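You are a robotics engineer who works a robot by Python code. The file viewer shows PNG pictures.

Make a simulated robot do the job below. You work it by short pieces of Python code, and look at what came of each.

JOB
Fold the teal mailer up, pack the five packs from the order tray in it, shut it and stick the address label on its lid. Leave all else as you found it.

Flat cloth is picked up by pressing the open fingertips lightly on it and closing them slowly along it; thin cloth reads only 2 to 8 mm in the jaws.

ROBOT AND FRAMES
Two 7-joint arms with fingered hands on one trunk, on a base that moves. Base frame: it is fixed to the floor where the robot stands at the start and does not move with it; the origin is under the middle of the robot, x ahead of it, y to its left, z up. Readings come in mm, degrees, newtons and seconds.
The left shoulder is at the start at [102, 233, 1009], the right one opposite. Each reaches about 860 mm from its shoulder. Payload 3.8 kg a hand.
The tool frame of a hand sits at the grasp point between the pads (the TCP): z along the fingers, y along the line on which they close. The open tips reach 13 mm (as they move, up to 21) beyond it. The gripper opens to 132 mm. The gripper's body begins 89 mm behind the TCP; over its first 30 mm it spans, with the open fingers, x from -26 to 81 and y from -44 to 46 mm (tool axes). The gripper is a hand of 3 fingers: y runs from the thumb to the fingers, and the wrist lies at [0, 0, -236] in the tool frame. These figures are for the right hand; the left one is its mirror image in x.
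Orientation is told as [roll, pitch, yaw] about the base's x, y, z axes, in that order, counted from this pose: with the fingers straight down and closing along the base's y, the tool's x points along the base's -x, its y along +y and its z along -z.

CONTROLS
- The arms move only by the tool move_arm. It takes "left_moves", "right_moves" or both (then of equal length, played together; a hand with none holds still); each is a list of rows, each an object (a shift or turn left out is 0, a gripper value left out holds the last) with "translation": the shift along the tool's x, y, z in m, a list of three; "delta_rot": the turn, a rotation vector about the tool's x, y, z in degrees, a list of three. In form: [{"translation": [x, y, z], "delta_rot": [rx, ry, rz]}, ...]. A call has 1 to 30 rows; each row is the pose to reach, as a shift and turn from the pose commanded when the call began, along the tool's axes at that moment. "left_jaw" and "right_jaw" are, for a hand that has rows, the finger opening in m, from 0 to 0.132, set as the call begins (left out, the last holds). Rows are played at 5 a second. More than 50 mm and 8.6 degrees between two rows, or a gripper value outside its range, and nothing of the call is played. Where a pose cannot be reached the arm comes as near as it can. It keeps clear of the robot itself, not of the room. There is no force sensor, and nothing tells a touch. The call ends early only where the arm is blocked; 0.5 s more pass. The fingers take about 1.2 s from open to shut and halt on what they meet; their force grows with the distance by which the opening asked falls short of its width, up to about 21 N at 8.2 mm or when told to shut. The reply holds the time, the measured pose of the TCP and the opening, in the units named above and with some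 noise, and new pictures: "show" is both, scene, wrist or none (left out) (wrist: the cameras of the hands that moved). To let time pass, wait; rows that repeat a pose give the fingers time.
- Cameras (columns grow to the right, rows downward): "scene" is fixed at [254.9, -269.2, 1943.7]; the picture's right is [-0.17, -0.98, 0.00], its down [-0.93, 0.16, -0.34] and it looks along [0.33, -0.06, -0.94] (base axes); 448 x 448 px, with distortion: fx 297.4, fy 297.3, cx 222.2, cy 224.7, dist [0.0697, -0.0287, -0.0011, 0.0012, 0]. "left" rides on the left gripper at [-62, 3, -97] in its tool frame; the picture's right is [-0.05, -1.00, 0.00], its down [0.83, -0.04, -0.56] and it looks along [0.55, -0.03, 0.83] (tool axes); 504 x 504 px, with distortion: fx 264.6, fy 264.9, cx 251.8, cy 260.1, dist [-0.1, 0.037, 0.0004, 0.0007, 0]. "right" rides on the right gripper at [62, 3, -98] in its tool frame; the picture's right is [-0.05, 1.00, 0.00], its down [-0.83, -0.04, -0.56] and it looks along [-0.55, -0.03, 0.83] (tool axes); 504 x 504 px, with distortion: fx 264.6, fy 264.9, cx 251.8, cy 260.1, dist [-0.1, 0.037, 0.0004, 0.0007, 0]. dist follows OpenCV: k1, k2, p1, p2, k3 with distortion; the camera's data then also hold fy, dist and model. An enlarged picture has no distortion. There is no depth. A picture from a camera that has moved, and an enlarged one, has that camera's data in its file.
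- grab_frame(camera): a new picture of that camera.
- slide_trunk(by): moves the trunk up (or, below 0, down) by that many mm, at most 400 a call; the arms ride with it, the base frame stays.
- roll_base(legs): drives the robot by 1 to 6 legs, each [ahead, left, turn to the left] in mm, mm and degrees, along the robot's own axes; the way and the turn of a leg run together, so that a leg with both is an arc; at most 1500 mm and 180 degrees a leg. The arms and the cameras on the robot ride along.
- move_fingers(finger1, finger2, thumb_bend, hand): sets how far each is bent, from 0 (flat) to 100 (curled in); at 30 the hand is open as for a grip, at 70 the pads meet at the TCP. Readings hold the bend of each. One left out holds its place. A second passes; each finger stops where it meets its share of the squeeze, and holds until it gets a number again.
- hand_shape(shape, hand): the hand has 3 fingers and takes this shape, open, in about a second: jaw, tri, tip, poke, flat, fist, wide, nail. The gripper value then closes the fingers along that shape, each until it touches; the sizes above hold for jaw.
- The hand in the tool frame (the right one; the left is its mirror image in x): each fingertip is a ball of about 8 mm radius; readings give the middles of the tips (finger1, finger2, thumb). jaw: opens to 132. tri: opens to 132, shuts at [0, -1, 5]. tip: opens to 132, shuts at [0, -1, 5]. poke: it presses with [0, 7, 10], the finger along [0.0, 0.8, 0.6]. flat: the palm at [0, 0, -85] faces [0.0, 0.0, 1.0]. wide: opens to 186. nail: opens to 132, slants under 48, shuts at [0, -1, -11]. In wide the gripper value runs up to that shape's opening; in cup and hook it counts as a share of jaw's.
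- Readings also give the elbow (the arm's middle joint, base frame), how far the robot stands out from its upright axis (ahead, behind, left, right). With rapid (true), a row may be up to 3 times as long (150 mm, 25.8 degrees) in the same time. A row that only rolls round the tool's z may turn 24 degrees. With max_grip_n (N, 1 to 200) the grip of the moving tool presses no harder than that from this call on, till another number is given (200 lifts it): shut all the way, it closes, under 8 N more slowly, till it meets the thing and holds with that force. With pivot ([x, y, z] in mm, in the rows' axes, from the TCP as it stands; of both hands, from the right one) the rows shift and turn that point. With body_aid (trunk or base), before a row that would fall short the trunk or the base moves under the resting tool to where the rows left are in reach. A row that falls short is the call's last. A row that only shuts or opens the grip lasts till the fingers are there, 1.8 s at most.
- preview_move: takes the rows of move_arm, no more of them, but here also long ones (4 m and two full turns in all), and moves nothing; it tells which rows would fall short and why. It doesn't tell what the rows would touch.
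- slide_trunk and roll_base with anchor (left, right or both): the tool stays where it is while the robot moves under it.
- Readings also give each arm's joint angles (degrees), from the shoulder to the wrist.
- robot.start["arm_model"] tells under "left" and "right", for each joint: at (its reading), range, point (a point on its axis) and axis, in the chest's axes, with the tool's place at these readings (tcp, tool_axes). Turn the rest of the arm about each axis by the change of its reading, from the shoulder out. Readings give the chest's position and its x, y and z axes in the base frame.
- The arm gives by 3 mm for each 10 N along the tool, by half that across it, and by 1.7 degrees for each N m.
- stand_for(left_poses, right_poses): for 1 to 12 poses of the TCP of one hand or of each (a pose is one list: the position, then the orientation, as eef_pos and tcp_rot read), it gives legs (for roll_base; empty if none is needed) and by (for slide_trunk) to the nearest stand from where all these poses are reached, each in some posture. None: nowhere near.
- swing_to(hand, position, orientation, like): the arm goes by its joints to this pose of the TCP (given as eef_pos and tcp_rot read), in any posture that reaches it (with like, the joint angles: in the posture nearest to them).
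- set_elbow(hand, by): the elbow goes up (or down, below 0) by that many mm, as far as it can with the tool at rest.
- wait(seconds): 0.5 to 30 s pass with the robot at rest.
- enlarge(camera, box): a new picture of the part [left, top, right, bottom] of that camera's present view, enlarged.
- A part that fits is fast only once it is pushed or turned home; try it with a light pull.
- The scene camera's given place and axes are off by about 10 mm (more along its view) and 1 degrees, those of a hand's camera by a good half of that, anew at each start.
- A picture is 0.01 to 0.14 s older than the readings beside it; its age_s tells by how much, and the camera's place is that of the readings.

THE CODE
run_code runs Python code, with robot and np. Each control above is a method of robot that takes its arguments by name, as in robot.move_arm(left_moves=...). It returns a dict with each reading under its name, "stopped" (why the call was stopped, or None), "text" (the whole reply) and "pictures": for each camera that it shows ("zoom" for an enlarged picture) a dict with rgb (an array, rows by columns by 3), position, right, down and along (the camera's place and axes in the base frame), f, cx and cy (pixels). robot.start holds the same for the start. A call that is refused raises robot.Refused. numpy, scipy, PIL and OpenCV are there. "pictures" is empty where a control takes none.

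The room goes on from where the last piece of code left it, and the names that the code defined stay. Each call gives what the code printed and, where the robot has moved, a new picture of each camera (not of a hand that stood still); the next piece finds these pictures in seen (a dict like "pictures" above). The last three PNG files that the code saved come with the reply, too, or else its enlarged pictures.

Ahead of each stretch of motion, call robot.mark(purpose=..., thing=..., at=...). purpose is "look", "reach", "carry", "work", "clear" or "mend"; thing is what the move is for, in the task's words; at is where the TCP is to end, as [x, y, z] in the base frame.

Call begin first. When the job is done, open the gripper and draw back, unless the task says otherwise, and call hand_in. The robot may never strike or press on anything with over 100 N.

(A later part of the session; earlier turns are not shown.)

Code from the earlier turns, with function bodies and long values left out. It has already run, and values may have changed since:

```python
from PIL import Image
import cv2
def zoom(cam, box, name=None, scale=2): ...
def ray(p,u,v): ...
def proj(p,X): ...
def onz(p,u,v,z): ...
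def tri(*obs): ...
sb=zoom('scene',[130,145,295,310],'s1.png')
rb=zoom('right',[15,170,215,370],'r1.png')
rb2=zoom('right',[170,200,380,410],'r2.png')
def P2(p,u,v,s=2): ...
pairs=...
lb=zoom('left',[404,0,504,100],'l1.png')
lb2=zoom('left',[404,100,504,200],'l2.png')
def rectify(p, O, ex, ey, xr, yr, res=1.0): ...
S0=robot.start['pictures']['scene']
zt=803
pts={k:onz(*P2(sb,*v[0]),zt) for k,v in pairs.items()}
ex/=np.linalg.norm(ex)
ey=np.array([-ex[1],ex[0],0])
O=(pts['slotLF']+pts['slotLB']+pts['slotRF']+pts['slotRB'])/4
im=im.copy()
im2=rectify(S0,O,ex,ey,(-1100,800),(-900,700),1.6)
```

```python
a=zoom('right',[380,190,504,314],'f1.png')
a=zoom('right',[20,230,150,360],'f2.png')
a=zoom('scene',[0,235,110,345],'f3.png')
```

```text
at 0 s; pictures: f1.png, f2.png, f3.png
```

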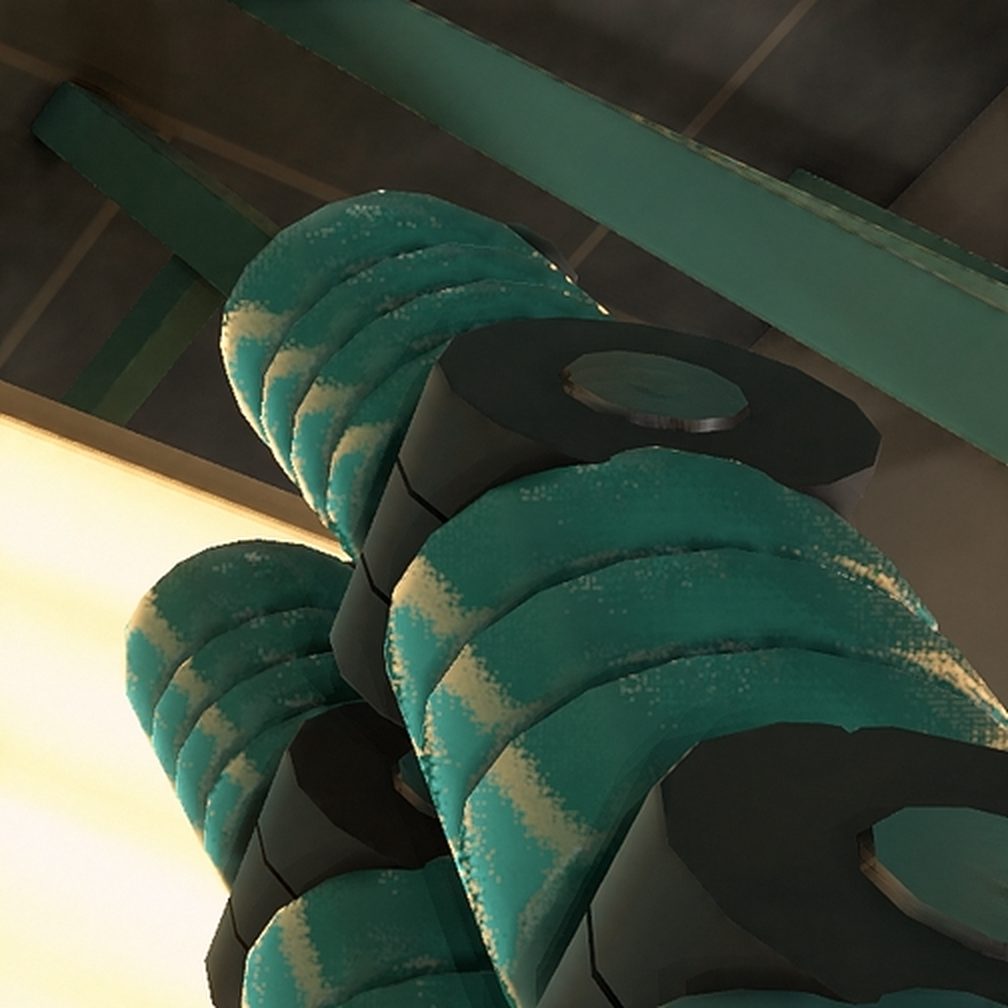

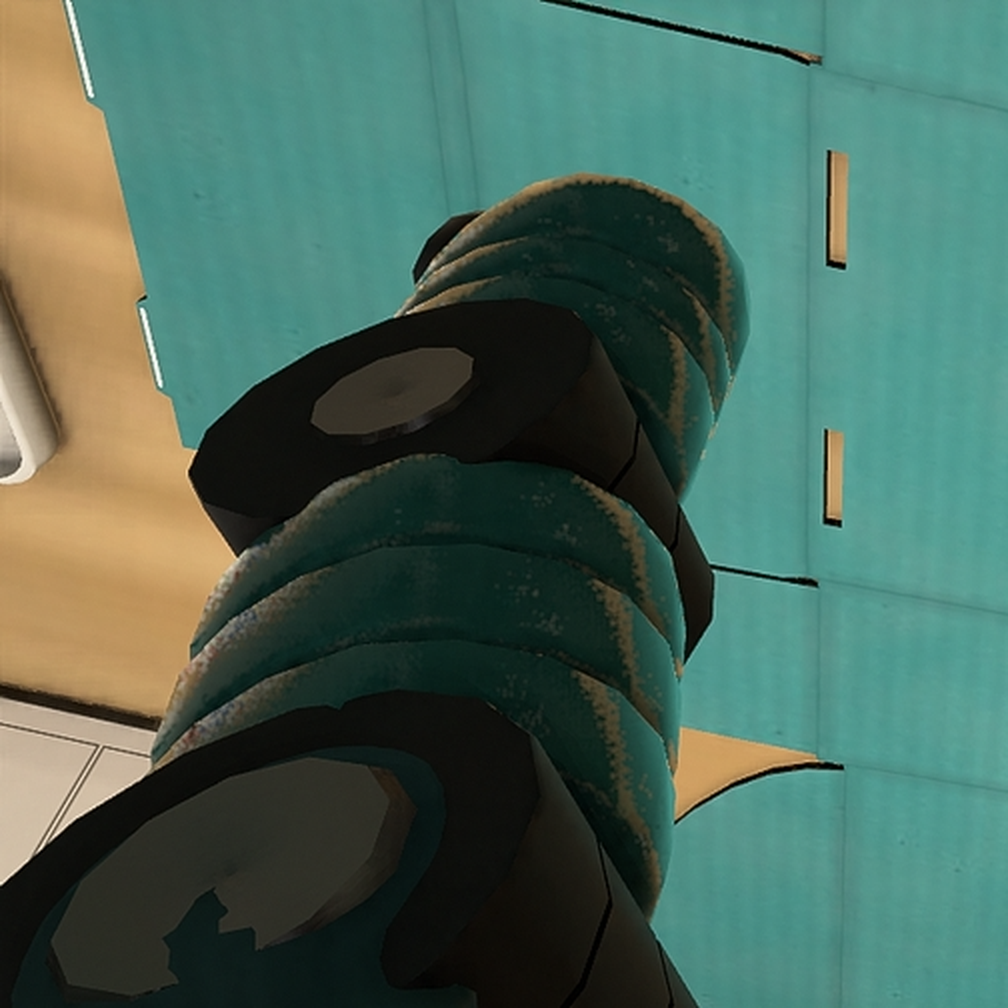

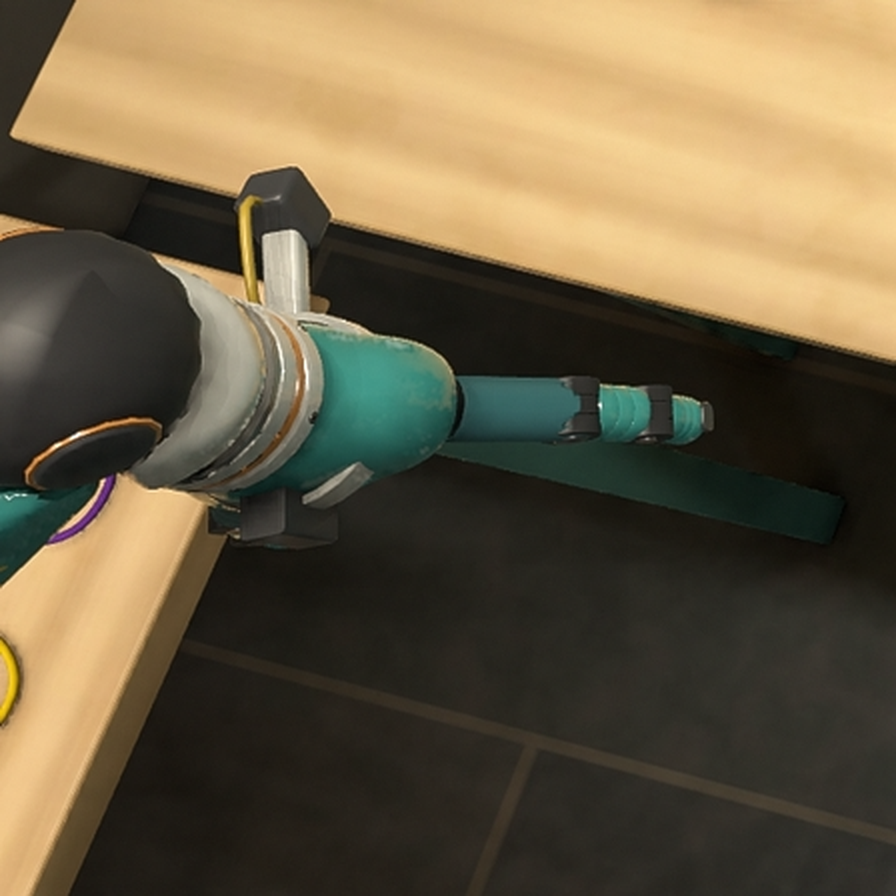

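```python
import pickle
def tiles(cam,box,size):
    out=[]
    l,t,r,b=box
    nx=int(np.ceil((r-l)/(size*0.85))); ny=int(np.ceil((b-t)/(size*0.85)))
    for j in range(ny):
        for i in range(nx):
            x0=l+(r-l-size)*i/max(nx-1,1); y0=t+(b-t-size)*j/max(ny-1,1)
            out.append(robot.enlarge(camera=cam,box=[int(x0),int(y0),int(x0)+size,int(y0)+size])['pictures']['zoom'])
    return out
def mosaic(ps,O,ex,ey,xr,yr,res):
    xs=np.arange(xr[0],xr[1],res); ys=np.arange(yr[1],yr[0],-res)
    XX,YY=np.meshgrid(xs,ys); W=(O+XX[...,None]*ex+YY[...,None]*ey).reshape(-1,3)
    best=np.full(XX.shape,-1.0); out=np.zeros(XX.shape+(3,),np.uint8)
    for p in ps:
        uv=proj(p,W).reshape(*XX.shape,2).astype(np.float32); h,w=p['rgb'].shape[:2]
        m=np.minimum(np.minimum(uv[...,0],w-1-uv[...,0]),np.minimum(uv[...,1],h-1-uv[...,1]))
        im=cv2.remap(p['rgb'],uv[...,0],uv[...,1],cv2.INTER_CUBIC)
        k=(m>best)&(m>0); out[k]=im[k]; best[k]=m[k]
    return out
def ruler(im,xr,yr,res,step=20):
    im=np.ascontiguousarray(im)
    for x in range(int(np.ceil(xr[0]/step))*step,int(xr[1]),step):
        u=int(round((x-xr[0])/res)); cv2.line(im,(u,0),(u,10),(255,0,0),1); cv2.putText(im,str(x),(u-12,24),0,0.4,(0,0,0),1)
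    for y in range(int(np.ceil(yr[0]/step))*step,int(yr[1]),step):
        v=int(round((yr[1]-y)/res)); cv2.line(im,(0,v),(10,v),(255,0,0),1); cv2.putText(im,str(y),(12,v+4),0,0.4,(0,0,0),1)
    return im
ST0=tiles('scene',[132,152,292,300],75)
RT0=tiles('right',[20,180,360,410],110)
LT0=tiles('left',[420,0,504,190],84)
R0={k:robot.start[k] for k in robot.start if k not in('pictures','arm_model','text')}
pickle.dump((ST0,RT0,LT0,R0),open('views0.pkl','wb'))
xr=(-300,0);yr=(-170,170)
Image.fromarray(ruler(mosaic(ST0,O,ex,ey,xr,yr,0.3),xr,yr,0.3)).save('m1.png')
xr=(-200,0);yr=(140,400)
Image.fromarray(ruler(mosaic(ST0,O,ex,ey,xr,yr,0.3),xr,yr,0.3)).save('m2.png')
```

```text
at 0 s; pictures: m1.png, m2.png
```

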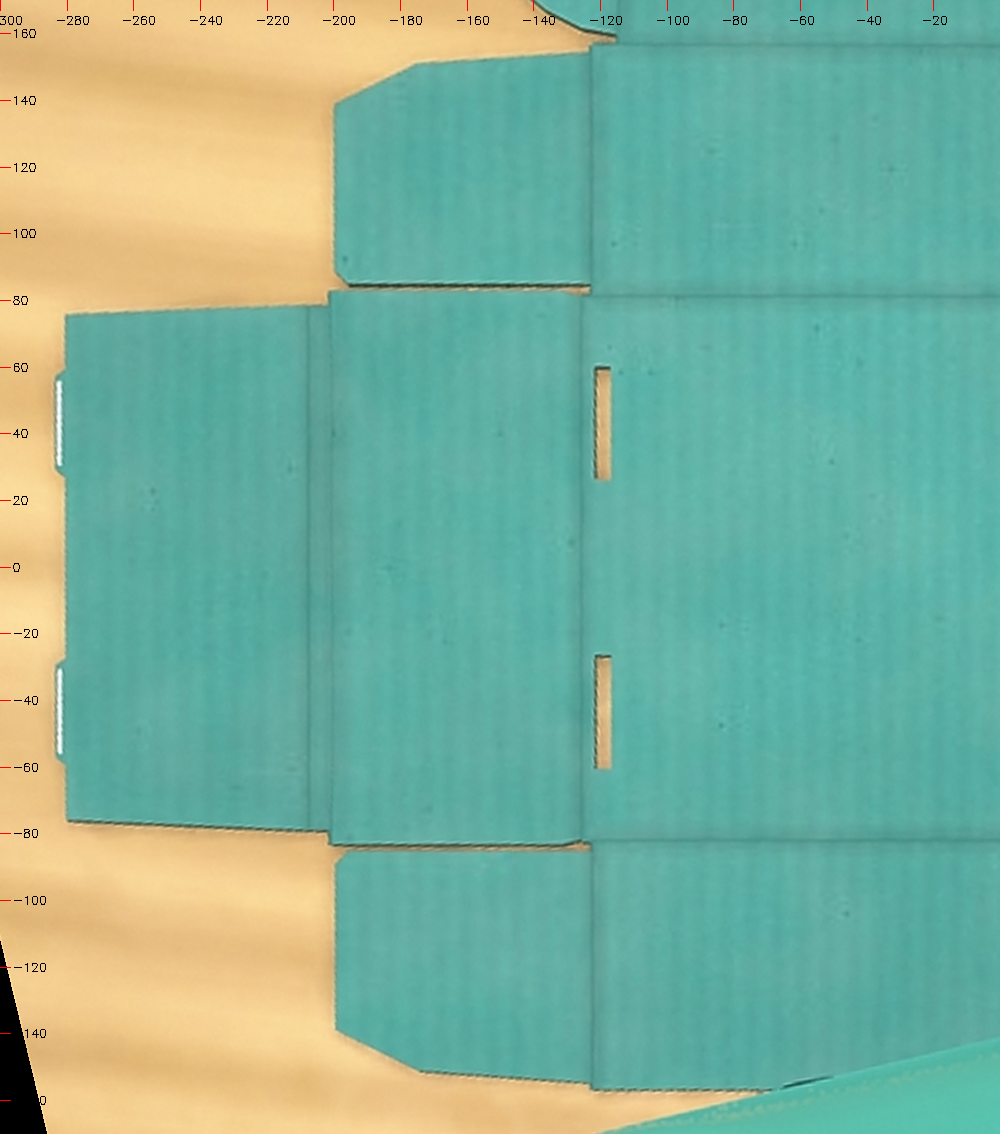

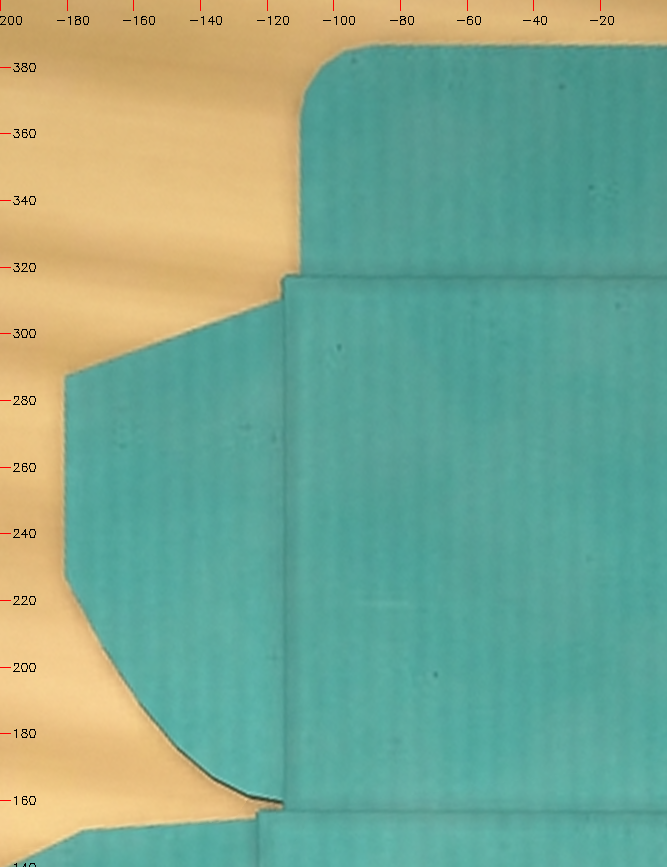

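```python
lib = r'''
from scipy.spatial.transform import Rotation as Rot, Slerp
from scipy.optimize import least_squares
RD=np.diag([-1.,1,-1])
def Rx(a): return Rot.from_euler('x',a,degrees=True).as_matrix()
def Ry(a): return Rot.from_euler('y',a,degrees=True).as_matrix()
def Rz(a): return Rot.from_euler('z',a,degrees=True).as_matrix()
def rpy2R(r): return Rot.from_euler('xyz',r,degrees=True).as_matrix()@RD
def R2rpy(R): return Rot.from_matrix(R@RD).as_euler('xyz',degrees=True)
def unit(v): v=np.array(v,float); return v/np.linalg.norm(v)
def Rzy(z,y):
    z=unit(z); y=np.array(y,float); y=unit(y-z*(y@z)); return np.stack([np.cross(y,z),y,z],1)
def angle(Ra,Rb): return np.degrees(Rot.from_matrix(Ra.T@Rb).magnitude())
# ---------- blank model (flat coordinates; right half given, left mirrored)
def mir(P): return [(-x,y) for x,y in P]
def fl(P): return [(x,-y) for x,y in P]
ear=[(122.5,85),(196,85),(199.7,88.5),(199.7,138.7),(175,151),(122.5,154.3)]
outer=[(125.5,-81.7),(130,-82.8),(201.3,-82.8),(201.3,82.8),(130,82.8),(125.5,81.7)]
rim=[(201.3,-78.5),(207.5,-78.5),(207.5,78.5),(201.3,78.5)]
inner=[(207.5,-78.5),(280.3,-75.7),(280.3,-59),(283.5,-57),(283.5,-29.5),(280.3,-27.5),(280.3,27.5),(283.5,29.5),(283.5,57),(280.3,59),(280.3,75.7),(207.5,78.5)]
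flap=[(114.7,159),(126,161),(136.5,167),(147,176.5),(158,189),(169,206),(180.5,227.5),(180.5,287),(114.7,310.5)]
tk=[(87+23*np.cos(a),363.5+23*np.sin(a)) for a in np.linspace(0,np.pi/2,5)]
PAN={ # name: parent, hinge point, hinge axis (positive folds up), polygon
'base':(None,None,None,[(-125.5,-81.7),(125.5,-81.7),(125.5,81.7),(-125.5,81.7)]),
'F':('base',(0,-81.7),(-1,0,0),[(-122.5,-81.7),(-122.5,-157),(-12,-157),(-8.5,-148.5),(0,-145),(8.5,-148.5),(12,-157),(122.5,-157),(122.5,-81.7)]),
'B':('base',(0,81.7),(1,0,0),[(-122.5,81.7),(-122.5,157),(122.5,157),(122.5,81.7)]),
'eFR':('F',(122.5,0),(0,-1,0),fl(ear)),'eFL':('F',(-122.5,0),(0,1,0),mir(fl(ear))),
'eBR':('B',(122.5,0),(0,-1,0),ear),'eBL':('B',(-122.5,0),(0,1,0),mir(ear)),
'oR':('base',(125.5,0),(0,-1,0),outer),'oL':('base',(-125.5,0),(0,1,0),mir(outer)),
'rR':('oR',(201.3,0),(0,-1,0),rim),'rL':('oL',(-201.3,0),(0,1,0),mir(rim)),
'iR':('rR',(207.5,0),(0,-1,0),inner),'iL':('rL',(-207.5,0),(0,1,0),mir(inner)),
'lid':('B',(0,157),(1,0,0),[(-114.7,157),(114.7,157),(114.7,317),(-114.7,317)]),
'fR':('lid',(114.7,0),(0,-1,0),flap),'fL':('lid',(-114.7,0),(0,1,0),mir(flap)),
'tuck':('lid',(0,317),(1,0,0),[(110,317)]+tk+mir(tk[::-1])+[(-110,317)])}
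SLOTS=[[(sx*117,sy*26.5),(sx*122,sy*26.5),(sx*122,sy*60.3),(sx*117,sy*60.3)] for sx in(1,-1) for sy in(1,-1)]
TH=1.6
def panelT(ang):
    T={}
    for k,(par,hp,ax,poly) in PAN.items():
        if par is None: T[k]=(np.eye(3),np.zeros(3)); continue
        R=Rot.from_rotvec(np.radians(ang.get(k,0))*np.array(ax,float)).as_matrix(); h=np.array([hp[0],hp[1],TH/2])
        Rp,tp=T[par]; T[k]=(Rp@R,Rp@(h-R@h)+tp)
    return T
def ppt(ang,k,x,y,z=TH/2):
    R,t=panelT(ang)[k]; return R@np.array([x,y,z])+t
def polys(ang,z=TH/2):
    T=panelT(ang); out={}
    for k,v in PAN.items():
        P=np.array([(x,y,z) for x,y in v[3]]); out[k]=P@T[k][0].T+T[k][1]
    for i,s in enumerate(SLOTS): out['s%d'%i]=np.array([(x,y,z) for x,y in s])
    return out
class Frame:
    def __init__(s,O,yaw): s.O=np.array(O,float); s.yaw=yaw; s.R=Rz(yaw-90)   # yaw: heading of blank +Y
    def w(s,p): return np.array(p,float)@s.R.T+s.O
    def b(s,p): return (np.array(p,float)-s.O)@s.R
# ---------- arm model
AM=robot.start['arm_model']
def fk(side,q):
    m=AM[side]; R=np.eye(3); t=np.zeros(3); pts=[]
    for i in range(7):
        p=np.array(m['point'][i]); a=unit(m['axis'][i]); pts.append(R@p+t)
        th=np.radians(q[i]-m['at'][i]); K=np.array([[0,-a[2],a[1]],[a[2],0,-a[0]],[-a[1],a[0],0]])
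        Ri=np.eye(3)+np.sin(th)*K+(1-np.cos(th))*K@K
        t=R@(p-Ri@p)+t; R=R@Ri
    return R@np.array(m['tcp'])+t, R@np.array(m['tool_axes']).T, pts
def ik(side,p,R,chest,q0,wmid=0.02):
    cp,cR=chest; pc=cR.T@(np.array(p)-cp); Rc=cR.T@R
    rg=np.array(AM[side]['range']); q0=np.clip(q0,rg[:,0]+.1,rg[:,1]-.1); mid=rg.mean(1); half=(rg[:,1]-rg[:,0])/2
    def f(q):
        a,b,_=fk(side,q)
        return np.r_[a-pc,Rot.from_matrix(Rc.T@b).as_rotvec()*200,0.004*(q-q0),wmid*30*((q-mid)/half)**5]
    s=least_squares(f,q0,bounds=(rg[:,0],rg[:,1]),xtol=1e-5,ftol=1e-5,max_nfev=60)
    e=f(s.x); pts=fk(side,s.x)[2]
    return s.x,np.linalg.norm(e[:6]),cR@pts[3]+cp
def chest_of(r): return np.array(r['chest position']),np.array(r['chest axes']).T
'''
open('lib.py','w').write(lib); exec(lib)
BF=Frame([569.8,-287.3,801.4],-17.78)
print(BF.R@[1,0,0],ex)
ch=chest_of(robot.start)
for s in('left','right'):
    a,b,pts_=fk(s,robot.start[s+'_joint angles']); print(ch[1]@a+ch[0],R2rpy(ch[1]@b),ch[1]@pts_[3]+ch[0],robot.start[s+'_elbow'], ch[1]@pts_[1]+ch[0])
def pose(pB,z,y): return list(BF.w(pB))+list(R2rpy(BF.R@Rzy(z,y)))
L=[pose([0,0,10],[0,0,-1],[1,0,0]),pose([-180,190,10],[0.7,0.3,-0.6],[0,0,1]),pose([-120,0,200],[0,0,-1],[1,0,0]),pose([-160,-100,10],[0,0.8,-0.6],[0,0,1])]
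Rr=[pose([0,0,10],[0,0,-1],[-1,0,0]),pose([180,190,10],[-0.7,0.3,-0.6],[0,0,1]),pose([120,0,200],[0,0,-1],[-1,0,0]),pose([160,-100,10],[0,0.8,-0.6],[0,0,1]),pose([500,40,10],[0,0,-1],[-1,0,0])]
r=robot.stand_for(left_poses=L,right_poses=Rr); print(r['text'] if r else r)
```

```text
[-0.3 -1.   0. ] [-0.3 -1.   0. ]
[ 468.8  198.6 1006. ] [ 0. -0.  0.] [ 338.6  430.2 1105.2] [336.9, 430.1, 1105.1] [ 101.8  232.1 1008.1]
[ 331.2 -168.7 1080.8] [-0.   0.1  0. ] [ 304.9 -428.3 1171. ] [304.5, -427.0, 1170.4] [  99.8 -232.8 1014.3]
legs: None
by: None
at 0 s; pictures: scene
```

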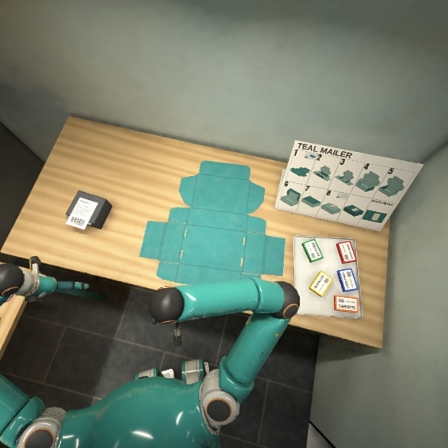

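```python
def sf(L=None,R=None):
    kw={}
    if L: kw['left_poses']=L
    if R: kw['right_poses']=R
    r=robot.stand_for(**kw)
    legs=r.get('legs'); 
    s=r['text'].replace('\n',' ')
    if legs:
        x=np.zeros(2);h=0
        for a,l,t in legs:
            hm=np.radians(h+t/2); x=x+np.array([[np.cos(hm),-np.sin(hm)],[np.sin(hm),np.cos(hm)]])@[a,l]; h+=t
        s+=' -> B %s'%BF.b([x[0],x[1],0])[:2]
    return s
for i in range(4): print('L',i,sf(L=[L[i]]))
for i in range(5): print('R',i,sf(R=[Rr[i]]))
print(sf(L=[L[0],L[2],L[3]],R=[Rr[0],Rr[2],Rr[3],Rr[4]]))
print(sf(L=[L[0],L[2]],R=[Rr[0],Rr[1],Rr[2]]))
```

```text
L 0 legs: [[150.0, -150.0, 0.0]] by: 0.0 -> B [  -2.6 -441.7]
L 1 legs: [[225.0, -75.0, 0.0]] by: 0.0 -> B [ -96.9 -393.2]
L 2 legs: [[150.0, -150.0, 0.0]] by: 0.0 -> B [  -2.6 -441.7]
L 3 legs: [] by: 0.0
R 0 legs: [] by: 0.0
R 1 legs: [[150.0, -75.0, 0.0]] by: 0.0 -> B [ -74.  -464.6]
R 2 legs: [[75.0, 0.0, 0.0]] by: 0.0 -> B [-122.5 -558.9]
R 3 legs: [] by: 100.0
R 4 legs: [[75.0, -150.0, 0.0]] by: 0.0 -> B [  20.4 -513.1]
legs: [[75.0, -450.0, 0.0]] by: 100.0 -> B [ 306.  -421.5]
legs: [[150.0, -150.0, 0.0]] by: 0.0 -> B [  -2.6 -441.7]
at 0 s; pictures: scene
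```

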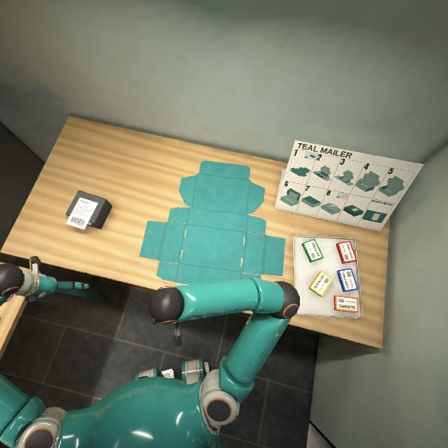

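```python
robot.mark(purpose='reach',thing='teal mailer',at=[470,-200,1130])
r=robot.slide_trunk(by=110)
print(r['text'])
ch=chest_of(r)
for s in('left','right'):
    a,b,pts_=fk(s,r[s+'_joint angles']); print(s,'shoulder',ch[1]@pts_[1]+ch[0])
```

```text
t: 1.9
left_eef_pos: [469.6, 198.6, 1115.0]
left_tcp_rot: [0.0, 0.1, 0.0]
left_grip_width: 131.8
left_shape: jaw
left_bend: [30.0, 30.0, 30.0]
left_fingertips: [[-11.9, 74.5, 5.2], [12.2, 74.0, 4.0], [-0.1, -75.3, 3.7]]
left_joint angles: [117.0, 67.4, -54.3, 96.6, -70.6, 115.2, -27.3]
left_elbow: [323.4, 418.2, 1215.3]
right_eef_pos: [332.5, -167.3, 1190.7]
right_tcp_rot: [0.0, 0.3, 0.0]
right_grip_width: 131.7
right_shape: jaw
right_bend: [30.0, 30.0, 30.0]
right_fingertips: [[12.3, 74.4, 4.2], [-11.3, 73.5, 5.5], [0.2, -74.3, 3.5]]
right_joint angles: [134.1, 72.0, -54.7, 111.1, 133.0, -115.3, -5.6]
right_elbow: [286.5, -425.2, 1282.1]
trunk travel left (down, up): [-410.0, 72.0]
robot x, y, heading: [1.1, -0.5, -0.1]
stands out: [557.0, 280.0, 495.0, 496.0]
chest position: [30.3, -0.8, 1111.7]
chest axes: [[0.9241, 0.0, -0.3821], [0.0, 1.0, 0.0], [0.3821, 0.0, 0.9241]]
left shoulder [  76.4  233.4 1123.3]
right shoulder [  75.  -233.5 1128.9]
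at 2 s; pictures: scene, right, left
```

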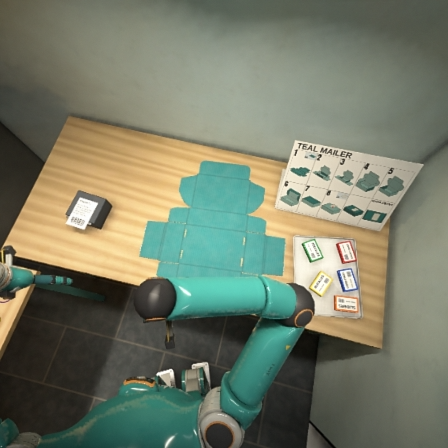

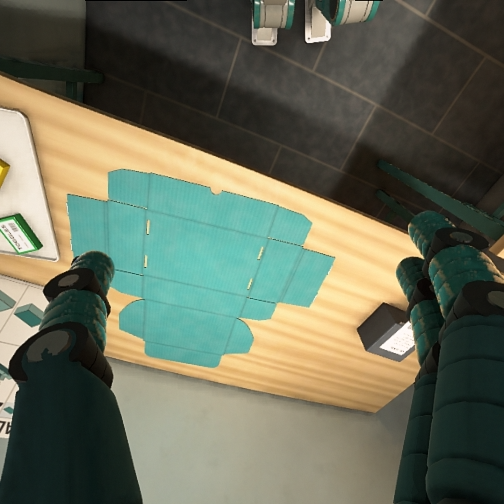

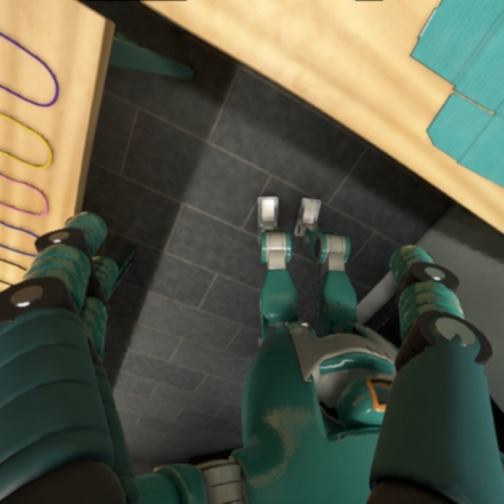

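```python
def brief(r,sides=('left','right')):
    print('t',r['t'],'stopped',r['stopped'],'base',r['robot x, y, heading'],'chest',r['chest position'])
    for s in sides:
        p=np.array(r[s+'_eef_pos']); R=rpy2R(r[s+'_tcp_rot']); Rb=BF.R.T@R
        print(s,'B',BF.b(p),'z',np.round(Rb[:,2]*100),'y',np.round(Rb[:,1]*100),'w',r[s+'_grip_width'],r[s+'_shape'],r[s+'_bend'],'q',np.round(r[s+'_joint angles']))
def state(): return robot.grab_frame(camera='scene')
r1=state(); print(list(r1.keys()))
RT1=tiles('right',[60,160,340,375],110); LT1=tiles('left',[394,0,504,190],110)
VIEWS=[('scene',ST0,None),('right',RT0,R0),('left',LT0,R0),('right',RT1,r),('left',LT1,r)]
tgt=BF.w([0,-470,0])[:2]-np.array([1.1,-0.5]); th=np.radians(-17.7)
c,s_=np.cos(th/2),np.sin(th/2); leg=np.array([[c,s_],[-s_,c]])@tgt/np.sinc(th/2/np.pi)
print(tgt,leg)
robot.mark(purpose='reach',thing='teal mailer',at=[390,-405,1190])
r=robot.roll_base(legs=[[float(leg[0]),float(leg[1]),-17.7]])
brief(r); print(BF.b(list(r['robot x, y, heading'][:2])+[0]), r['stands out'])
```

```text
['stopped', 'text', 'taken', 'pictures']
[ 121.1 -143.3] [ 142.3 -123.4]
t 4.3 stopped None base [123.4, -146.8, -17.9] chest [150.7, -155.6, 1112.1]
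left B [-196.8    1.4  315.8] z [  -0.   -0. -100.] y [-100.   -0.    0.] w 131.8 jaw [30.0, 30.0, 30.0] q [117.  67. -54.  97. -71. 115. -27.]
right B [ 170.  -137.6  390.7] z [   0.   -0. -100.] y [-100.    0.   -0.] w 131.7 jaw [30.0, 30.0, 30.0] q [ 134.   72.  -55.  111.  133. -115.   -6.]
[   2.5 -468.  -801.4] [557.0, 280.0, 495.0, 495.0]
at 4 s; pictures: scene, right, left, 075_zoom.png, 076_zoom.png, 077_zoom.png
```

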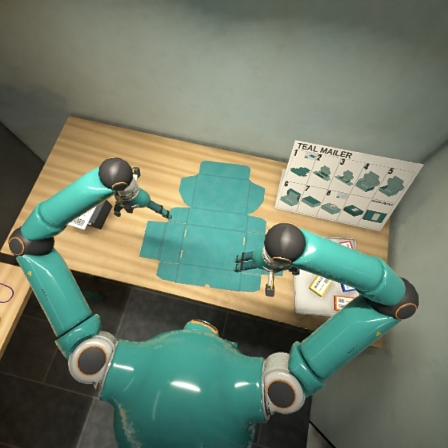

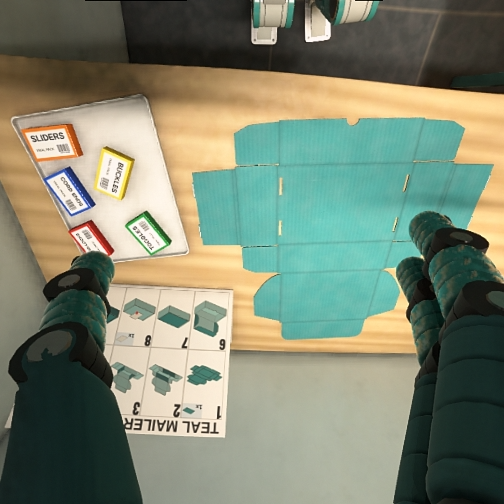

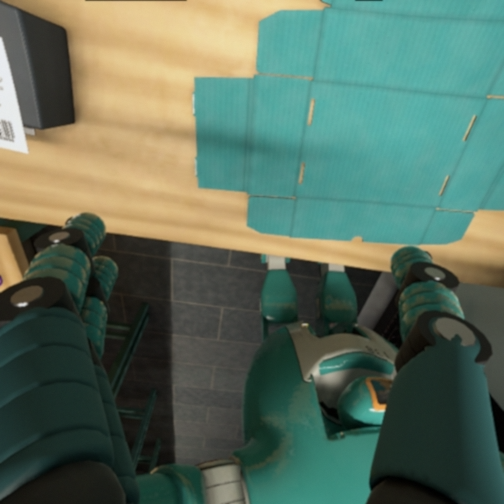

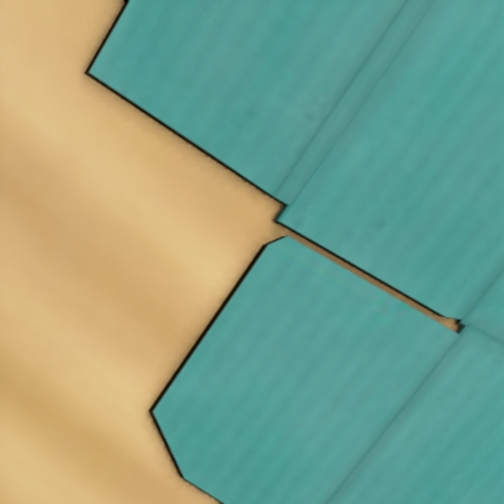

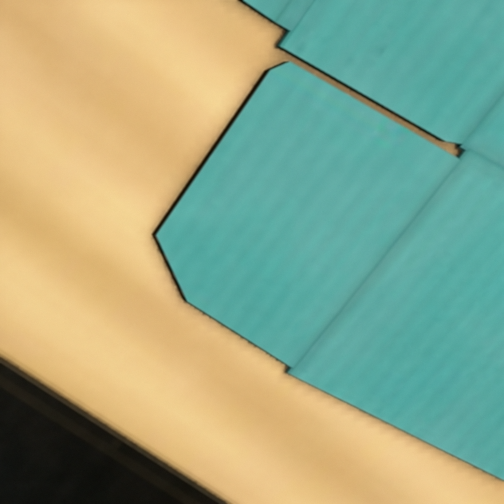

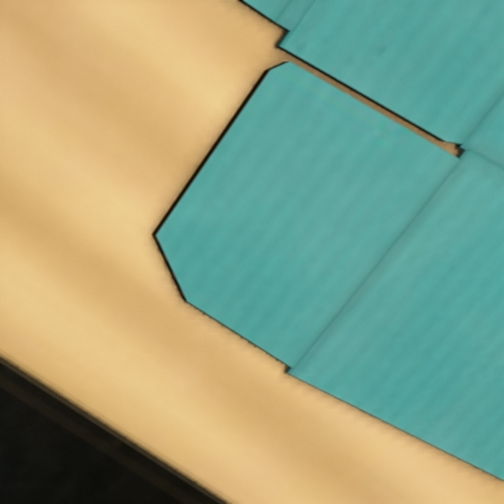

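```python
RT2=tiles('right',[185,110,500,345],110); LT2=tiles('left',[185,0,504,250],110); ST2=tiles('scene',[132,152,292,300],75)
VIEWS+=[('right',RT2,r),('left',LT2,r),('scene',ST2,None)]
lib2=r'''
from scipy.ndimage import map_coordinates, gaussian_filter1d
CAL={'scene':np.zeros(6),'left':np.zeros(6),'right':np.zeros(6)}
def fix(p,cam,cal=None):
    c=(cal or CAL)[cam]; A=np.stack([p['right'],p['down'],p['along']],1).astype(float)
    u,_,vt=np.linalg.svd(A); A=u@vt
    q=dict(p); q['position']=np.array(p['position'])+A@c[:3]; A=A@Rot.from_rotvec(np.radians(c[3:])).as_matrix()
    q['right'],q['down'],q['along']=A.T; return q
def teal(p):
    if 'teal' not in p:
        im=p['rgb'].astype(np.float32); p['teal']=cv2.GaussianBlur(im[...,1]-im[...,0],(0,0),0.8)
    return p['teal']
def flat_edges():
    E=[((280.3,-75),(280.3,-61),(1,0)),((280.3,-25),(280.3,25),(1,0)),((280.3,61),(280.3,75),(1,0)),
       ((210,-78.4),(278,-75.8),(0,-1)),((210,78.4),(278,75.8),(0,1)),((199.7,92),(199.7,136),(1,0)),((199.7,-92),(199.7,-136),(1,0)),
       ((125,154.1),(173,151.1),(0,1)),((125,-154.1),(173,-151.1),(0,-1)),((15,-157),(120,-157),(0,-1)),((180.5,230),(180.5,285),(1,0)),
       ((118,309.3),(178,287.9),(.33,.94)),((110,322),(110,360),(1,0)),((0,386.5),(85,386.5),(0,1))]
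    P=[];N=[]
    for a,b,n in E:
        a=np.array(a,float);b=np.array(b,float);k=max(2,int(np.linalg.norm(b-a)/6))
        for t in np.linspace(0,1,k):
            q=a+(b-a)*t
            for s in(1,-1): P.append([s*q[0],q[1],TH]); N.append([s*n[0],n[1],0])
    return np.array(P),np.array(N)
FP,FN=flat_edges()
def find_edges(p,Pw,Nw,rng,step=0.15):
    s=np.arange(-rng,rng,step); W=Pw[:,None,:]+s[None,:,None]*Nw[:,None,:]
    uv=proj(p,W.reshape(-1,3)).reshape(len(Pw),len(s),2); h,w=p['rgb'].shape[:2]
    ok=np.all((uv>2)&(uv<w-3),axis=(1,2)); out=[]
    T=teal(p)
    for i in np.where(ok)[0]:
        v=map_coordinates(T,[uv[i,:,1],uv[i,:,0]],order=1)
        a=v[:5].mean(); b=v[-5:].mean()
        if a<45 or b>5: continue
        j=np.argmax(v<a*0.45)
        if j<3 or np.abs(v[:max(1,j-int(1.5/step))]-a).max()>15: continue
        t=(v[j-1]-a*0.45)/(v[j-1]-v[j]); out.append((i,uv[i,j-1]+(uv[i,j]-uv[i,j-1])*t))
    return out
'''
open('lib2.py','w').write(lib2); exec(lib2)
def unpack(x): return {'scene':x[0:6],'left':x[6:12],'right':x[12:18]},Frame(x[18:21],x[21]),x[22]
x=np.r_[np.zeros(18),BF.O,BF.yaw,1.0]
sig=np.array([8,8,12,.7,.7,.7]+[4,4,6,.45,.45,.45]*2)
for it,rng in enumerate([22,14,8,4,3]):
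    cal,F,sc=unpack(x); obs=[]
    for cam,ts,_ in VIEWS:
        for p in ts:
            teal(p); q=fix(p,cam,cal); e=find_edges(q,F.w(FP*[sc,sc,1]),FN@F.R.T,rng)
            if e: obs.append((cam,p,np.array([a for a,b in e]),np.array([b for a,b in e])))
    def res(x,per=False):
        cal,F,sc=unpack(x); out=[]
        for cam,p,idx,uv in obs:
            q=fix(p,cam,cal); d=np.outer((uv[:,0]-q['cx'])/q['f'],q['right'])+np.outer((uv[:,1]-q['cy'])/q['f'],q['down'])+q['along']
            X=q['position']+d*((F.O[2]+TH-q['position'][2])/d[:,2])[:,None]
            out.append(((F.b(X)-FP[idx]*[sc,sc,1])*FN[idx]).sum(1))
        if per: return out
        return np.r_[np.concatenate(out)/3,x[:18]/sig]
    s=least_squares(res,x,loss='soft_l1',x_scale='jac'); x=s.x
    o=res(x,True); print(it,sum(map(len,o)),'rms %.2f'%np.sqrt(np.mean(np.concatenate(o)**2)),np.round(x[18:22],2),'%.4f'%x[22])
with np.printoptions(precision=2):
    print(x[:18].reshape(3,6)); print('sd',np.sqrt(np.diag(np.linalg.inv(s.jac.T@s.jac))))
for cam in CAL: print(cam,['%.2f'%np.sqrt(np.mean(a**2)) for a,b in zip(o,obs) if b[0]==cam])
Image.new('RGB',(8,8)).save('dummy.png')
```

```text
0 1604 rms 2.40 [ 553.4 -286.1  815.6  -18.3] 0.9811
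1 1911 rms 1.23 [ 547.  -285.5  822.9  -18.1] 0.9740
2 2053 rms 0.55 [ 548.  -286.1  822.9  -18.1] 0.9747
3 2133 rms 0.46 [ 548.  -286.1  822.9  -18.1] 0.9747
4 2132 rms 0.39 [ 547.1 -287.1  823.5  -18.2] 0.9736
[[ -0.11  12.98   1.13  -0.15   0.17   0.35]
 [  6.48  25.06   1.59   0.07   0.24  -0.14]
 [ -5.27 -14.27 -15.43  -0.04   0.56  -0.05]]
sd [4.98 4.16 6.22 0.15 0.24 0.25 4.67 5.35 5.29 0.24 0.24 0.25 2.99 3.74 5.71 0.04 0.15 0.22 2.33 4.27 6.54 0.26 0.  ]
scene ['0.11', '0.13', '0.14', '0.16', '0.13', '0.17', '0.24', '0.39', '0.25', '0.17', '0.13', '0.14', '0.20', '0.14', '0.10', '0.27', '0.35', '0.28']
left ['0.22', '0.23', '0.21', '0.21', '0.47', '0.46', '0.53', '0.53', '0.46', '0.46', '0.42', '0.42', '0.48', '0.61', '0.46', '0.32', '0.32', '0.49', '1.51']
right ['0.55', '0.57', '0.59', '0.50', '0.53', '0.30', '0.19', '0.46', '0.37', '0.55', '0.44', '0.25', '0.35', '0.20', '0.37', '0.25', '0.12', '0.32', '0.25', '0.32', '0.25', '0.50', '0.38', '0.51', '0.43', '0.38', '0.27', '0.51', '0.57', '0.41', '0.40', '0.32', '0.31']
at 4 s; pictures: dummy.png
```

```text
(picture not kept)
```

```python
def tool(r,s): return np.array(r[s+'_eef_pos']),rpy2R(r[s+'_tcp_rot'])
def draw_ball(im,p,C,rad,sc,col=(255,0,0)):
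    d=unit(C-p['position']); a=unit(np.cross(d,[0.3,0.2,1])); b=np.cross(d,a)
    uv=proj(p,[C+rad*(np.cos(t)*a+np.sin(t)*b) for t in np.linspace(0,2*np.pi,40)])
    cv2.polylines(im,[np.round(((uv+0.5)*sc-0.5)*16).astype(np.int32)],True,col,1,cv2.LINE_AA,4)
ims=[];TIPV={}
for s in('left','right'):
    P,R=tool(r,s); row=[]
    for box in([50,190,140,280] if s=='left' else [50,230,140,320],[370,225,460,315] if s=='left' else [380,195,470,285]):
        p=robot.enlarge(camera=s,box=box)['pictures']['zoom']; im=np.ascontiguousarray(p['rgb'].copy()); TIPV[s,box[0]]=p
        for t in r[s+'_fingertips']: draw_ball(im,p,P+R@t,8,1)
        row.append(im)
    ims.append(np.hstack(row))
Image.fromarray(np.vstack(ims)).save('tips.png')
for v in VIEWS:
    if v[2] is not None:
        P,R=tool(v[2],v[0]); print(v[0],np.array([R.T@(p['position']-P) for p in v[1][:3]]).round(1).tolist(), [p['along'].tolist() for p in v[1][:2]])
```

```text
right [[61.1, 1.4, -96.8], [61.1, 1.4, -96.8], [61.1, 1.4, -96.8]] [[0.5554, -0.0295, -0.831], [0.5554, -0.0295, -0.831]]
left [[-62.5, 3.5, -97.9], [-62.5, 3.5, -97.9], [-62.5, 3.5, -97.9]] [[-0.5546, -0.0296, -0.8316], [-0.5546, -0.0296, -0.8316]]
right [[61.2, 1.1, -96.0], [61.2, 1.1, -96.0], [61.2, 1.1, -96.0]] [[0.5491, -0.0306, -0.8353], [0.5491, -0.0306, -0.8353]]
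left [[-62.1, 3.1, -98.8], [-62.1, 3.1, -98.8], [-62.1, 3.1, -98.8]] [[-0.5562, -0.0287, -0.8306], [-0.5562, -0.0287, -0.8306]]
right [[61.4, 3.3, -96.1], [61.4, 3.3, -96.1], [61.4, 3.3, -96.1]] [[0.5164, -0.1981, -0.8331], [0.5164, -0.1981, -0.8331]]
left [[-62.0, 2.7, -96.8], [-62.0, 2.7, -96.8], [-62.0, 2.7, -96.8]] [[-0.5357, 0.1403, -0.8327], [-0.5357, 0.1403, -0.8327]]
at 4 s; pictures: tips.png
```

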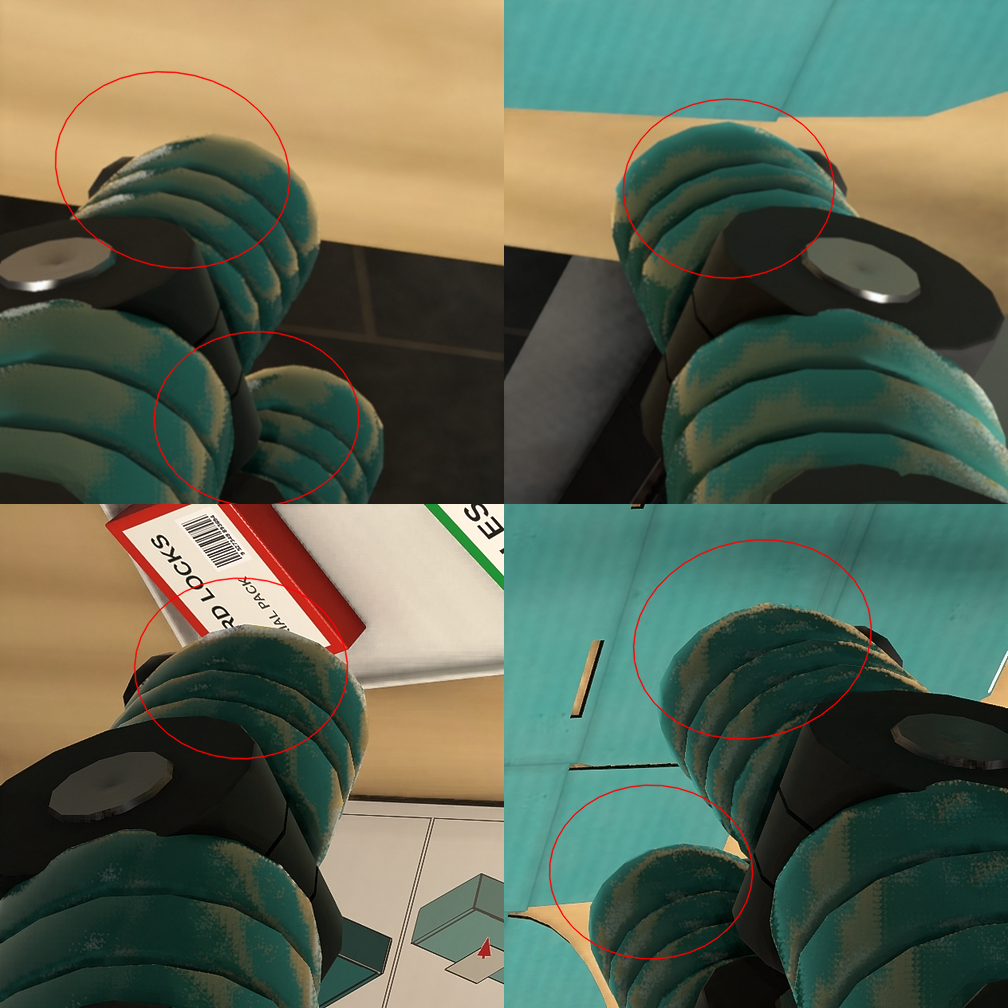

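```python
def bundle(VIEWS,x0=None,rngs=(22,12,5,3)):
    nv=len(VIEWS)
    x=np.r_[np.zeros(18),BF.O,BF.yaw,1.0,np.zeros(6*nv)]
    if x0 is not None: x[:len(x0)]=x0
    sig=np.r_[[7,7,12,.7,.7,.7]+[3,3,5,.4,.4,.4]*2]
    sv=np.concatenate([[.8,.8,.8,.2,.2,.2] if v[0]!='scene' else [.01]*3+[.001]*3 for v in VIEWS])
    def cam_of(x,vi,p):
        cam=VIEWS[vi][0]; k={'scene':0,'left':6,'right':12}[cam]
        return fix(p,cam,{cam:x[k:k+6]+x[23+6*vi:29+6*vi]})
    for rng in rngs:
        F=Frame(x[18:21],x[21]); sc=x[22]; obs=[]
        for vi,(cam,ts,_) in enumerate(VIEWS):
            for p in ts:
                teal(p); e=find_edges(cam_of(x,vi,p),F.w(FP*[sc,sc,1]),FN@F.R.T,rng)
                if e: obs.append((vi,p,np.array([a for a,b in e]),np.array([b for a,b in e])))
        def res(x,per=False):
            F=Frame(x[18:21],x[21]); sc=x[22]; out=[]
            for vi,p,idx,uv in obs:
                q=cam_of(x,vi,p); d=np.outer((uv[:,0]-q['cx'])/q['f'],q['right'])+np.outer((uv[:,1]-q['cy'])/q['f'],q['down'])+q['along']
                X=q['position']+d*((F.O[2]+TH-q['position'][2])/d[:,2])[:,None]
                out.append(((F.b(X)-FP[idx]*[sc,sc,1])*FN[idx]).sum(1))
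            if per: return out
            e=np.concatenate(out); e=np.sign(e)*np.sqrt(2*(np.sqrt(1+e*e)-1))
            return np.r_[e/2.5,x[:18]/sig,x[23:]/sv]
        s=least_squares(res,x,x_scale='jac',max_nfev=15); x=s.x
        o=res(x,True); print(sum(map(len,o)),'rms %.2f'%np.sqrt(np.mean(np.concatenate(o)**2)),np.round(x[18:22],2),'%.4f'%x[22])
    with np.printoptions(precision=2):
        print(x[:18].reshape(3,6)); print(x[23:].reshape(-1,6)); print('sd',np.sqrt(np.diag(np.linalg.inv(s.jac.T@s.jac)))[:23])
    return x
xb=bundle(VIEWS)
```

```text
1604 rms 2.43 [ 570.5 -288.2  807.5  -18.4] 0.9935
1958 rms 0.88 [ 570.8 -288.5  806.4  -18.4] 0.9965
2119 rms 0.23 [ 570.9 -288.6  806.3  -18.4] 0.9970
2158 rms 0.22 [ 570.8 -288.6  806.4  -18.4] 0.9970
[[-1.56 -3.72 -2.01 -0.06  0.17  0.56]
 [-0.92  0.14 -4.81  0.19 -0.01  0.14]
 [-1.23 -3.65 -0.54 -0.03  0.37  0.09]]
[[-0.   -0.    0.    0.   -0.    0.  ]
 [-0.1  -0.29  0.27  0.13  0.04  0.08]
 [ 0.27  0.24 -0.03 -0.05  0.08  0.11]
 [-0.01 -0.09  0.04 -0.05  0.    0.02]
 [ 0.04 -0.2  -0.05  0.1   0.01 -0.04]
 [ 0.02  0.12 -0.32 -0.09  0.05 -0.08]
 [-0.38 -0.03 -0.04  0.   -0.09 -0.04]
 [ 0.    0.   -0.   -0.    0.    0.  ]]
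sd [4.14 3.29 4.1  0.11 0.19 0.18 2.44 2.66 2.91 0.29 0.21 0.21 1.9  2.31 2.96 0.12 0.15 0.18 2.63 2.31 3.42 0.19 0.  ]
at 4 s; pictures: none, as the robot has not moved
```

```python
CAL={'scene':xb[0:6].copy(),'left':xb[6:12].copy(),'right':xb[12:18].copy()}
BF=Frame(xb[18:21],xb[21])
lib3=r'''
CMD={}; LAST={}
def sync(r,sides=('left','right'),k=1.0):
    for s in sides:
        p,R=tool(r,s)
        if k<1 and s in CMD:
            p0,R0_=CMD[s]; p=p0+k*(p-p0); R=R0_@Rot.from_rotvec(k*Rot.from_matrix(R0_.T@R).as_rotvec()).as_matrix()
        CMD[s]=(p,R)
def cur(s):
    p,R=CMD[s]; return BF.b(p),BF.R.T@R
def at(tip,R,off=(0,0,0)):   # pose that puts tool point off at tip (box frame)
    return (np.array(tip,float)-R@np.array(off,float),R)
def nsteps(a,b,step,astep):
    rv=Rot.from_matrix(a[1].T@b[1]).as_rotvec(); ang=np.degrees(np.linalg.norm(rv))
    return max(np.linalg.norm(b[0]-a[0])/step,ang/astep)
def lerp(a,b,t):
    rv=Rot.from_matrix(a[1].T@b[1]).as_rotvec(); return (a[0]+(b[0]-a[0])*t,a[1]@Rot.from_rotvec(rv*t).as_matrix())
def dense(s,wps,step,astep,n=None):
    w=[cur(s)]+list(wps); c=np.r_[0,np.cumsum([max(nsteps(a,b,step,astep),1e-6) for a,b in zip(w,w[1:])])]
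    if n is None: return max(1,int(np.ceil(c[-1]-1e-6)))
    out=[]
    for u in np.linspace(0,c[-1],n+1)[1:]:
        i=min(max(np.searchsorted(c,u)-1,0),len(w)-2); out.append(lerp(w[i],w[i+1],(u-c[i])/(c[i+1]-c[i])))
    return out
def exact(s,wps,step,astep):
    w=[cur(s)]+list(wps); out=[]
    for a,b in zip(w,w[1:]):
        n=max(1,int(np.ceil(nsteps(a,b,step,astep)-1e-6))); out+=[lerp(a,b,(i+1)/n) for i in range(n)]
    return out
def rows_of(s,seq):
    p0,R0_=cur(s)
    return [{'translation':(R0_.T@(p-p0)/1000).tolist(),'delta_rot':np.degrees(Rot.from_matrix(R0_.T@R).as_rotvec()).tolist()} for p,R in seq]
def plan(left=None,right=None,step=40,astep=8,corners=False):
    W={s:w for s,w in(('left',left),('right',right)) if w}
    if corners:
        seq={s:exact(s,w,step,astep) for s,w in W.items()}; n=max(map(len,seq.values()))
        return {s:q+[q[-1]]*(n-len(q)) for s,q in seq.items()}
    n=max(dense(s,w,step,astep) for s,w in W.items())
    return {s:dense(s,w,step,astep,n) for s,w in W.items()}
def pv(left=None,right=None,step=40,astep=8,corners=False):
    seq=plan(left,right,step,astep,corners); n=len(next(iter(seq.values())))
    idx=np.unique(np.round(np.linspace(0,n-1,min(n,30))).astype(int))
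    r=robot.preview_move(**{s+'_moves':rows_of(s,[q[i] for i in idx]) for s,q in seq.items()})
    print(n,'rows:',r['text'][:700]); return r
def go(left=None,right=None,lj=None,rj=None,step=40,astep=8,corners=False,free=(),quiet=False,**kw):
    seq=plan(left,right,step,astep,corners); n=len(next(iter(seq.values())))
    for i in range(0,n,30):
        a={s+'_moves':rows_of(s,q[i:i+30]) for s,q in seq.items()}
        if i==0 and lj is not None: a['left_jaw']=lj/1000
        if i==0 and rj is not None: a['right_jaw']=rj/1000
        r=robot.move_arm(**a,**kw); LAST['r']=r
        for s,q in seq.items():
            p,R=q[i:i+30][-1]; CMD[s]=(BF.w(p),BF.R@R)
        if r['stopped']: print('STOPPED',r['stopped']); print(r['text'][:600]); break
    if not quiet or r['stopped']: report(r,list(seq))
    if free and not r['stopped']: sync(r,free,0.35)
    return r
def report(r,sides=('left','right')):
    for s in sides:
        p,R=tool(r,s); c,Rc=CMD[s]; Rb=BF.R.T@R
        print('t%.1f'%r['t'],s[0],'B',BF.b(p),'err',(p-c)@BF.R,'aerr',np.degrees(Rot.from_matrix(R@Rc.T).as_rotvec())@BF.R,'w',r[s+'_grip_width'],'q',np.round(r[s+'_joint angles']).astype(int).tolist(),'tips',r[s+'_fingertips'])
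def mark(purpose,thing,pB): robot.mark(purpose=purpose,thing=thing,at=[float(v) for v in BF.w(pB)])
def shot(cam,box=None):
    p=robot.enlarge(camera=cam,box=[int(v) for v in box])['pictures']['zoom'] if box is not None else robot.grab_frame(camera=cam)['pictures'][cam]
    return fix(p,cam)
def look(cam,pB,half):
    p=shot(cam); c=BF.w(pB); uv=proj(p,c)[0]; h=max(half*p['f']/np.linalg.norm(c-p['position']),20); n=p['rgb'].shape[0]; h=min(h,n/2)
    u,v=np.clip(uv,h,n-h); return shot(cam,[u-h,v-h,u+h,v+h])
def overlay(p,ang=None,sc=1,only=None,col=(255,0,0),F=None):
    im=cv2.resize(p['rgb'],None,fx=sc,fy=sc,interpolation=cv2.INTER_CUBIC) if sc!=1 else np.ascontiguousarray(p['rgb'].copy())
    if ang is None: return im
    for k,P in polys(ang).items():
        if only and k not in only: continue
        Q=np.concatenate([np.linspace(a,b,6) for a,b in zip(P,np.roll(P,-1,0))]); Wd=(F or BF).w(Q)
        ok=(Wd-p['position'])@p['along']>20; uv=(proj(p,Wd)+0.5)*sc-0.5
        for i in range(len(Q)-1):
            if ok[i] and ok[i+1] and np.abs(uv[i:i+2]).max()<5000: cv2.line(im,tuple(np.round(uv[i]*16).astype(int).tolist()),tuple(np.round(uv[i+1]*16).astype(int).tolist()),col,1,cv2.LINE_AA,4)
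    return im
def save(name,*ims):
    h=max(i.shape[0] for i in ims); Image.fromarray(np.hstack([np.pad(i,((0,h-i.shape[0]),(0,0),(0,0))) for i in ims])).save(name)
'''
open('lib3.py','w').write(lib3); exec(lib3)
sync(r); LAST['r']=r
DOWN=np.array([0,0,-1.])
RLh=Ry(-15)@Rzy(DOWN,[-1,0,0]); print(RLh[:,2]*100)
RRn=Rx(12)@Rzy(DOWN,[0,1,0]); print(RRn[:,2]*100)
_=pv(left=[at([-70,0,70],RLh)],right=[at([55,-145,70],RRn)])
```

```text
[ 25.9   0.  -96.6]
[  0.   20.8 -97.8]
12 rows: every row is in reach
left fingertips at the last pose, as now bent (base frame): [[626.0, -159.0, 852.0], [603.0, -152.0, 852.0], [569.0, -292.0, 892.0]]
right fingertips at the last pose, as now bent (base frame): [[490.0, -307.0, 887.0], [482.0, -329.0, 887.0], [348.0, -272.0, 857.0]]
at 4 s; pictures: scene
```

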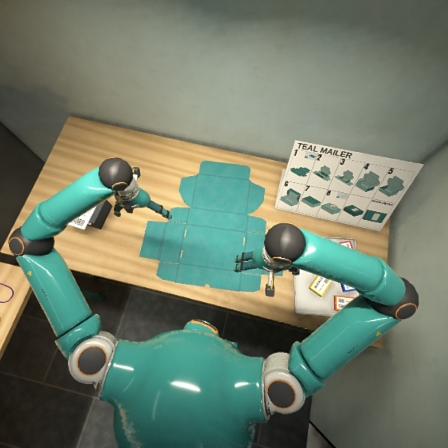

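```python
RLh=Rzy(DOWN,[-1,0,0])
mark('reach','front wall of the teal mailer',[55,-145,45])
r=robot.hand_shape(shape='nail',hand='right'); sync(r,k=0.5); print(r['right_fingertips'],r['right_bend'],r['right_grip_width'])
r=go(left=[at([-45,35,45],RLh)],right=[at([55,-145,45],RRn)],lj=70,rj=44,free=('left','right'))
print(r['right_bend'],r['left_bend'])
a=shot('right',[110,200,410,500])
save('a.png',overlay(a,{},2))
```

```text
[[12.3, 74.4, 4.2], [-11.3, 73.5, 5.5], [0.2, -74.3, 3.5]] [30.0, 30.0, 30.0] 131.7
t8.1 l B [-43.2  34.1  43.9] err [ 1.8 -0.9 -1.1] aerr [-0.1  0.2  0.1] w 69.9 q [106, 43, -78, 93, -90, 84, -18] tips [[-12.1, 42.6, 5.5], [11.8, 42.0, 5.2], [0.1, -44.2, 4.1]]
t8.1 r B [  54.2 -143.4   46.2] err [-0.8  1.6  1.2] aerr [-0.  -0.1 -0.3] w 42.4 q [115, 45, -90, 138, 75, -80, 122] tips [[11.3, 30.3, -11.5], [-11.8, 29.7, -10.9], [-0.1, -30.9, -10.8]]
[60.0, 60.0, 43.0] [49.0, 49.0, 49.0]
at 8 s; pictures: scene, right, left, a.png
```

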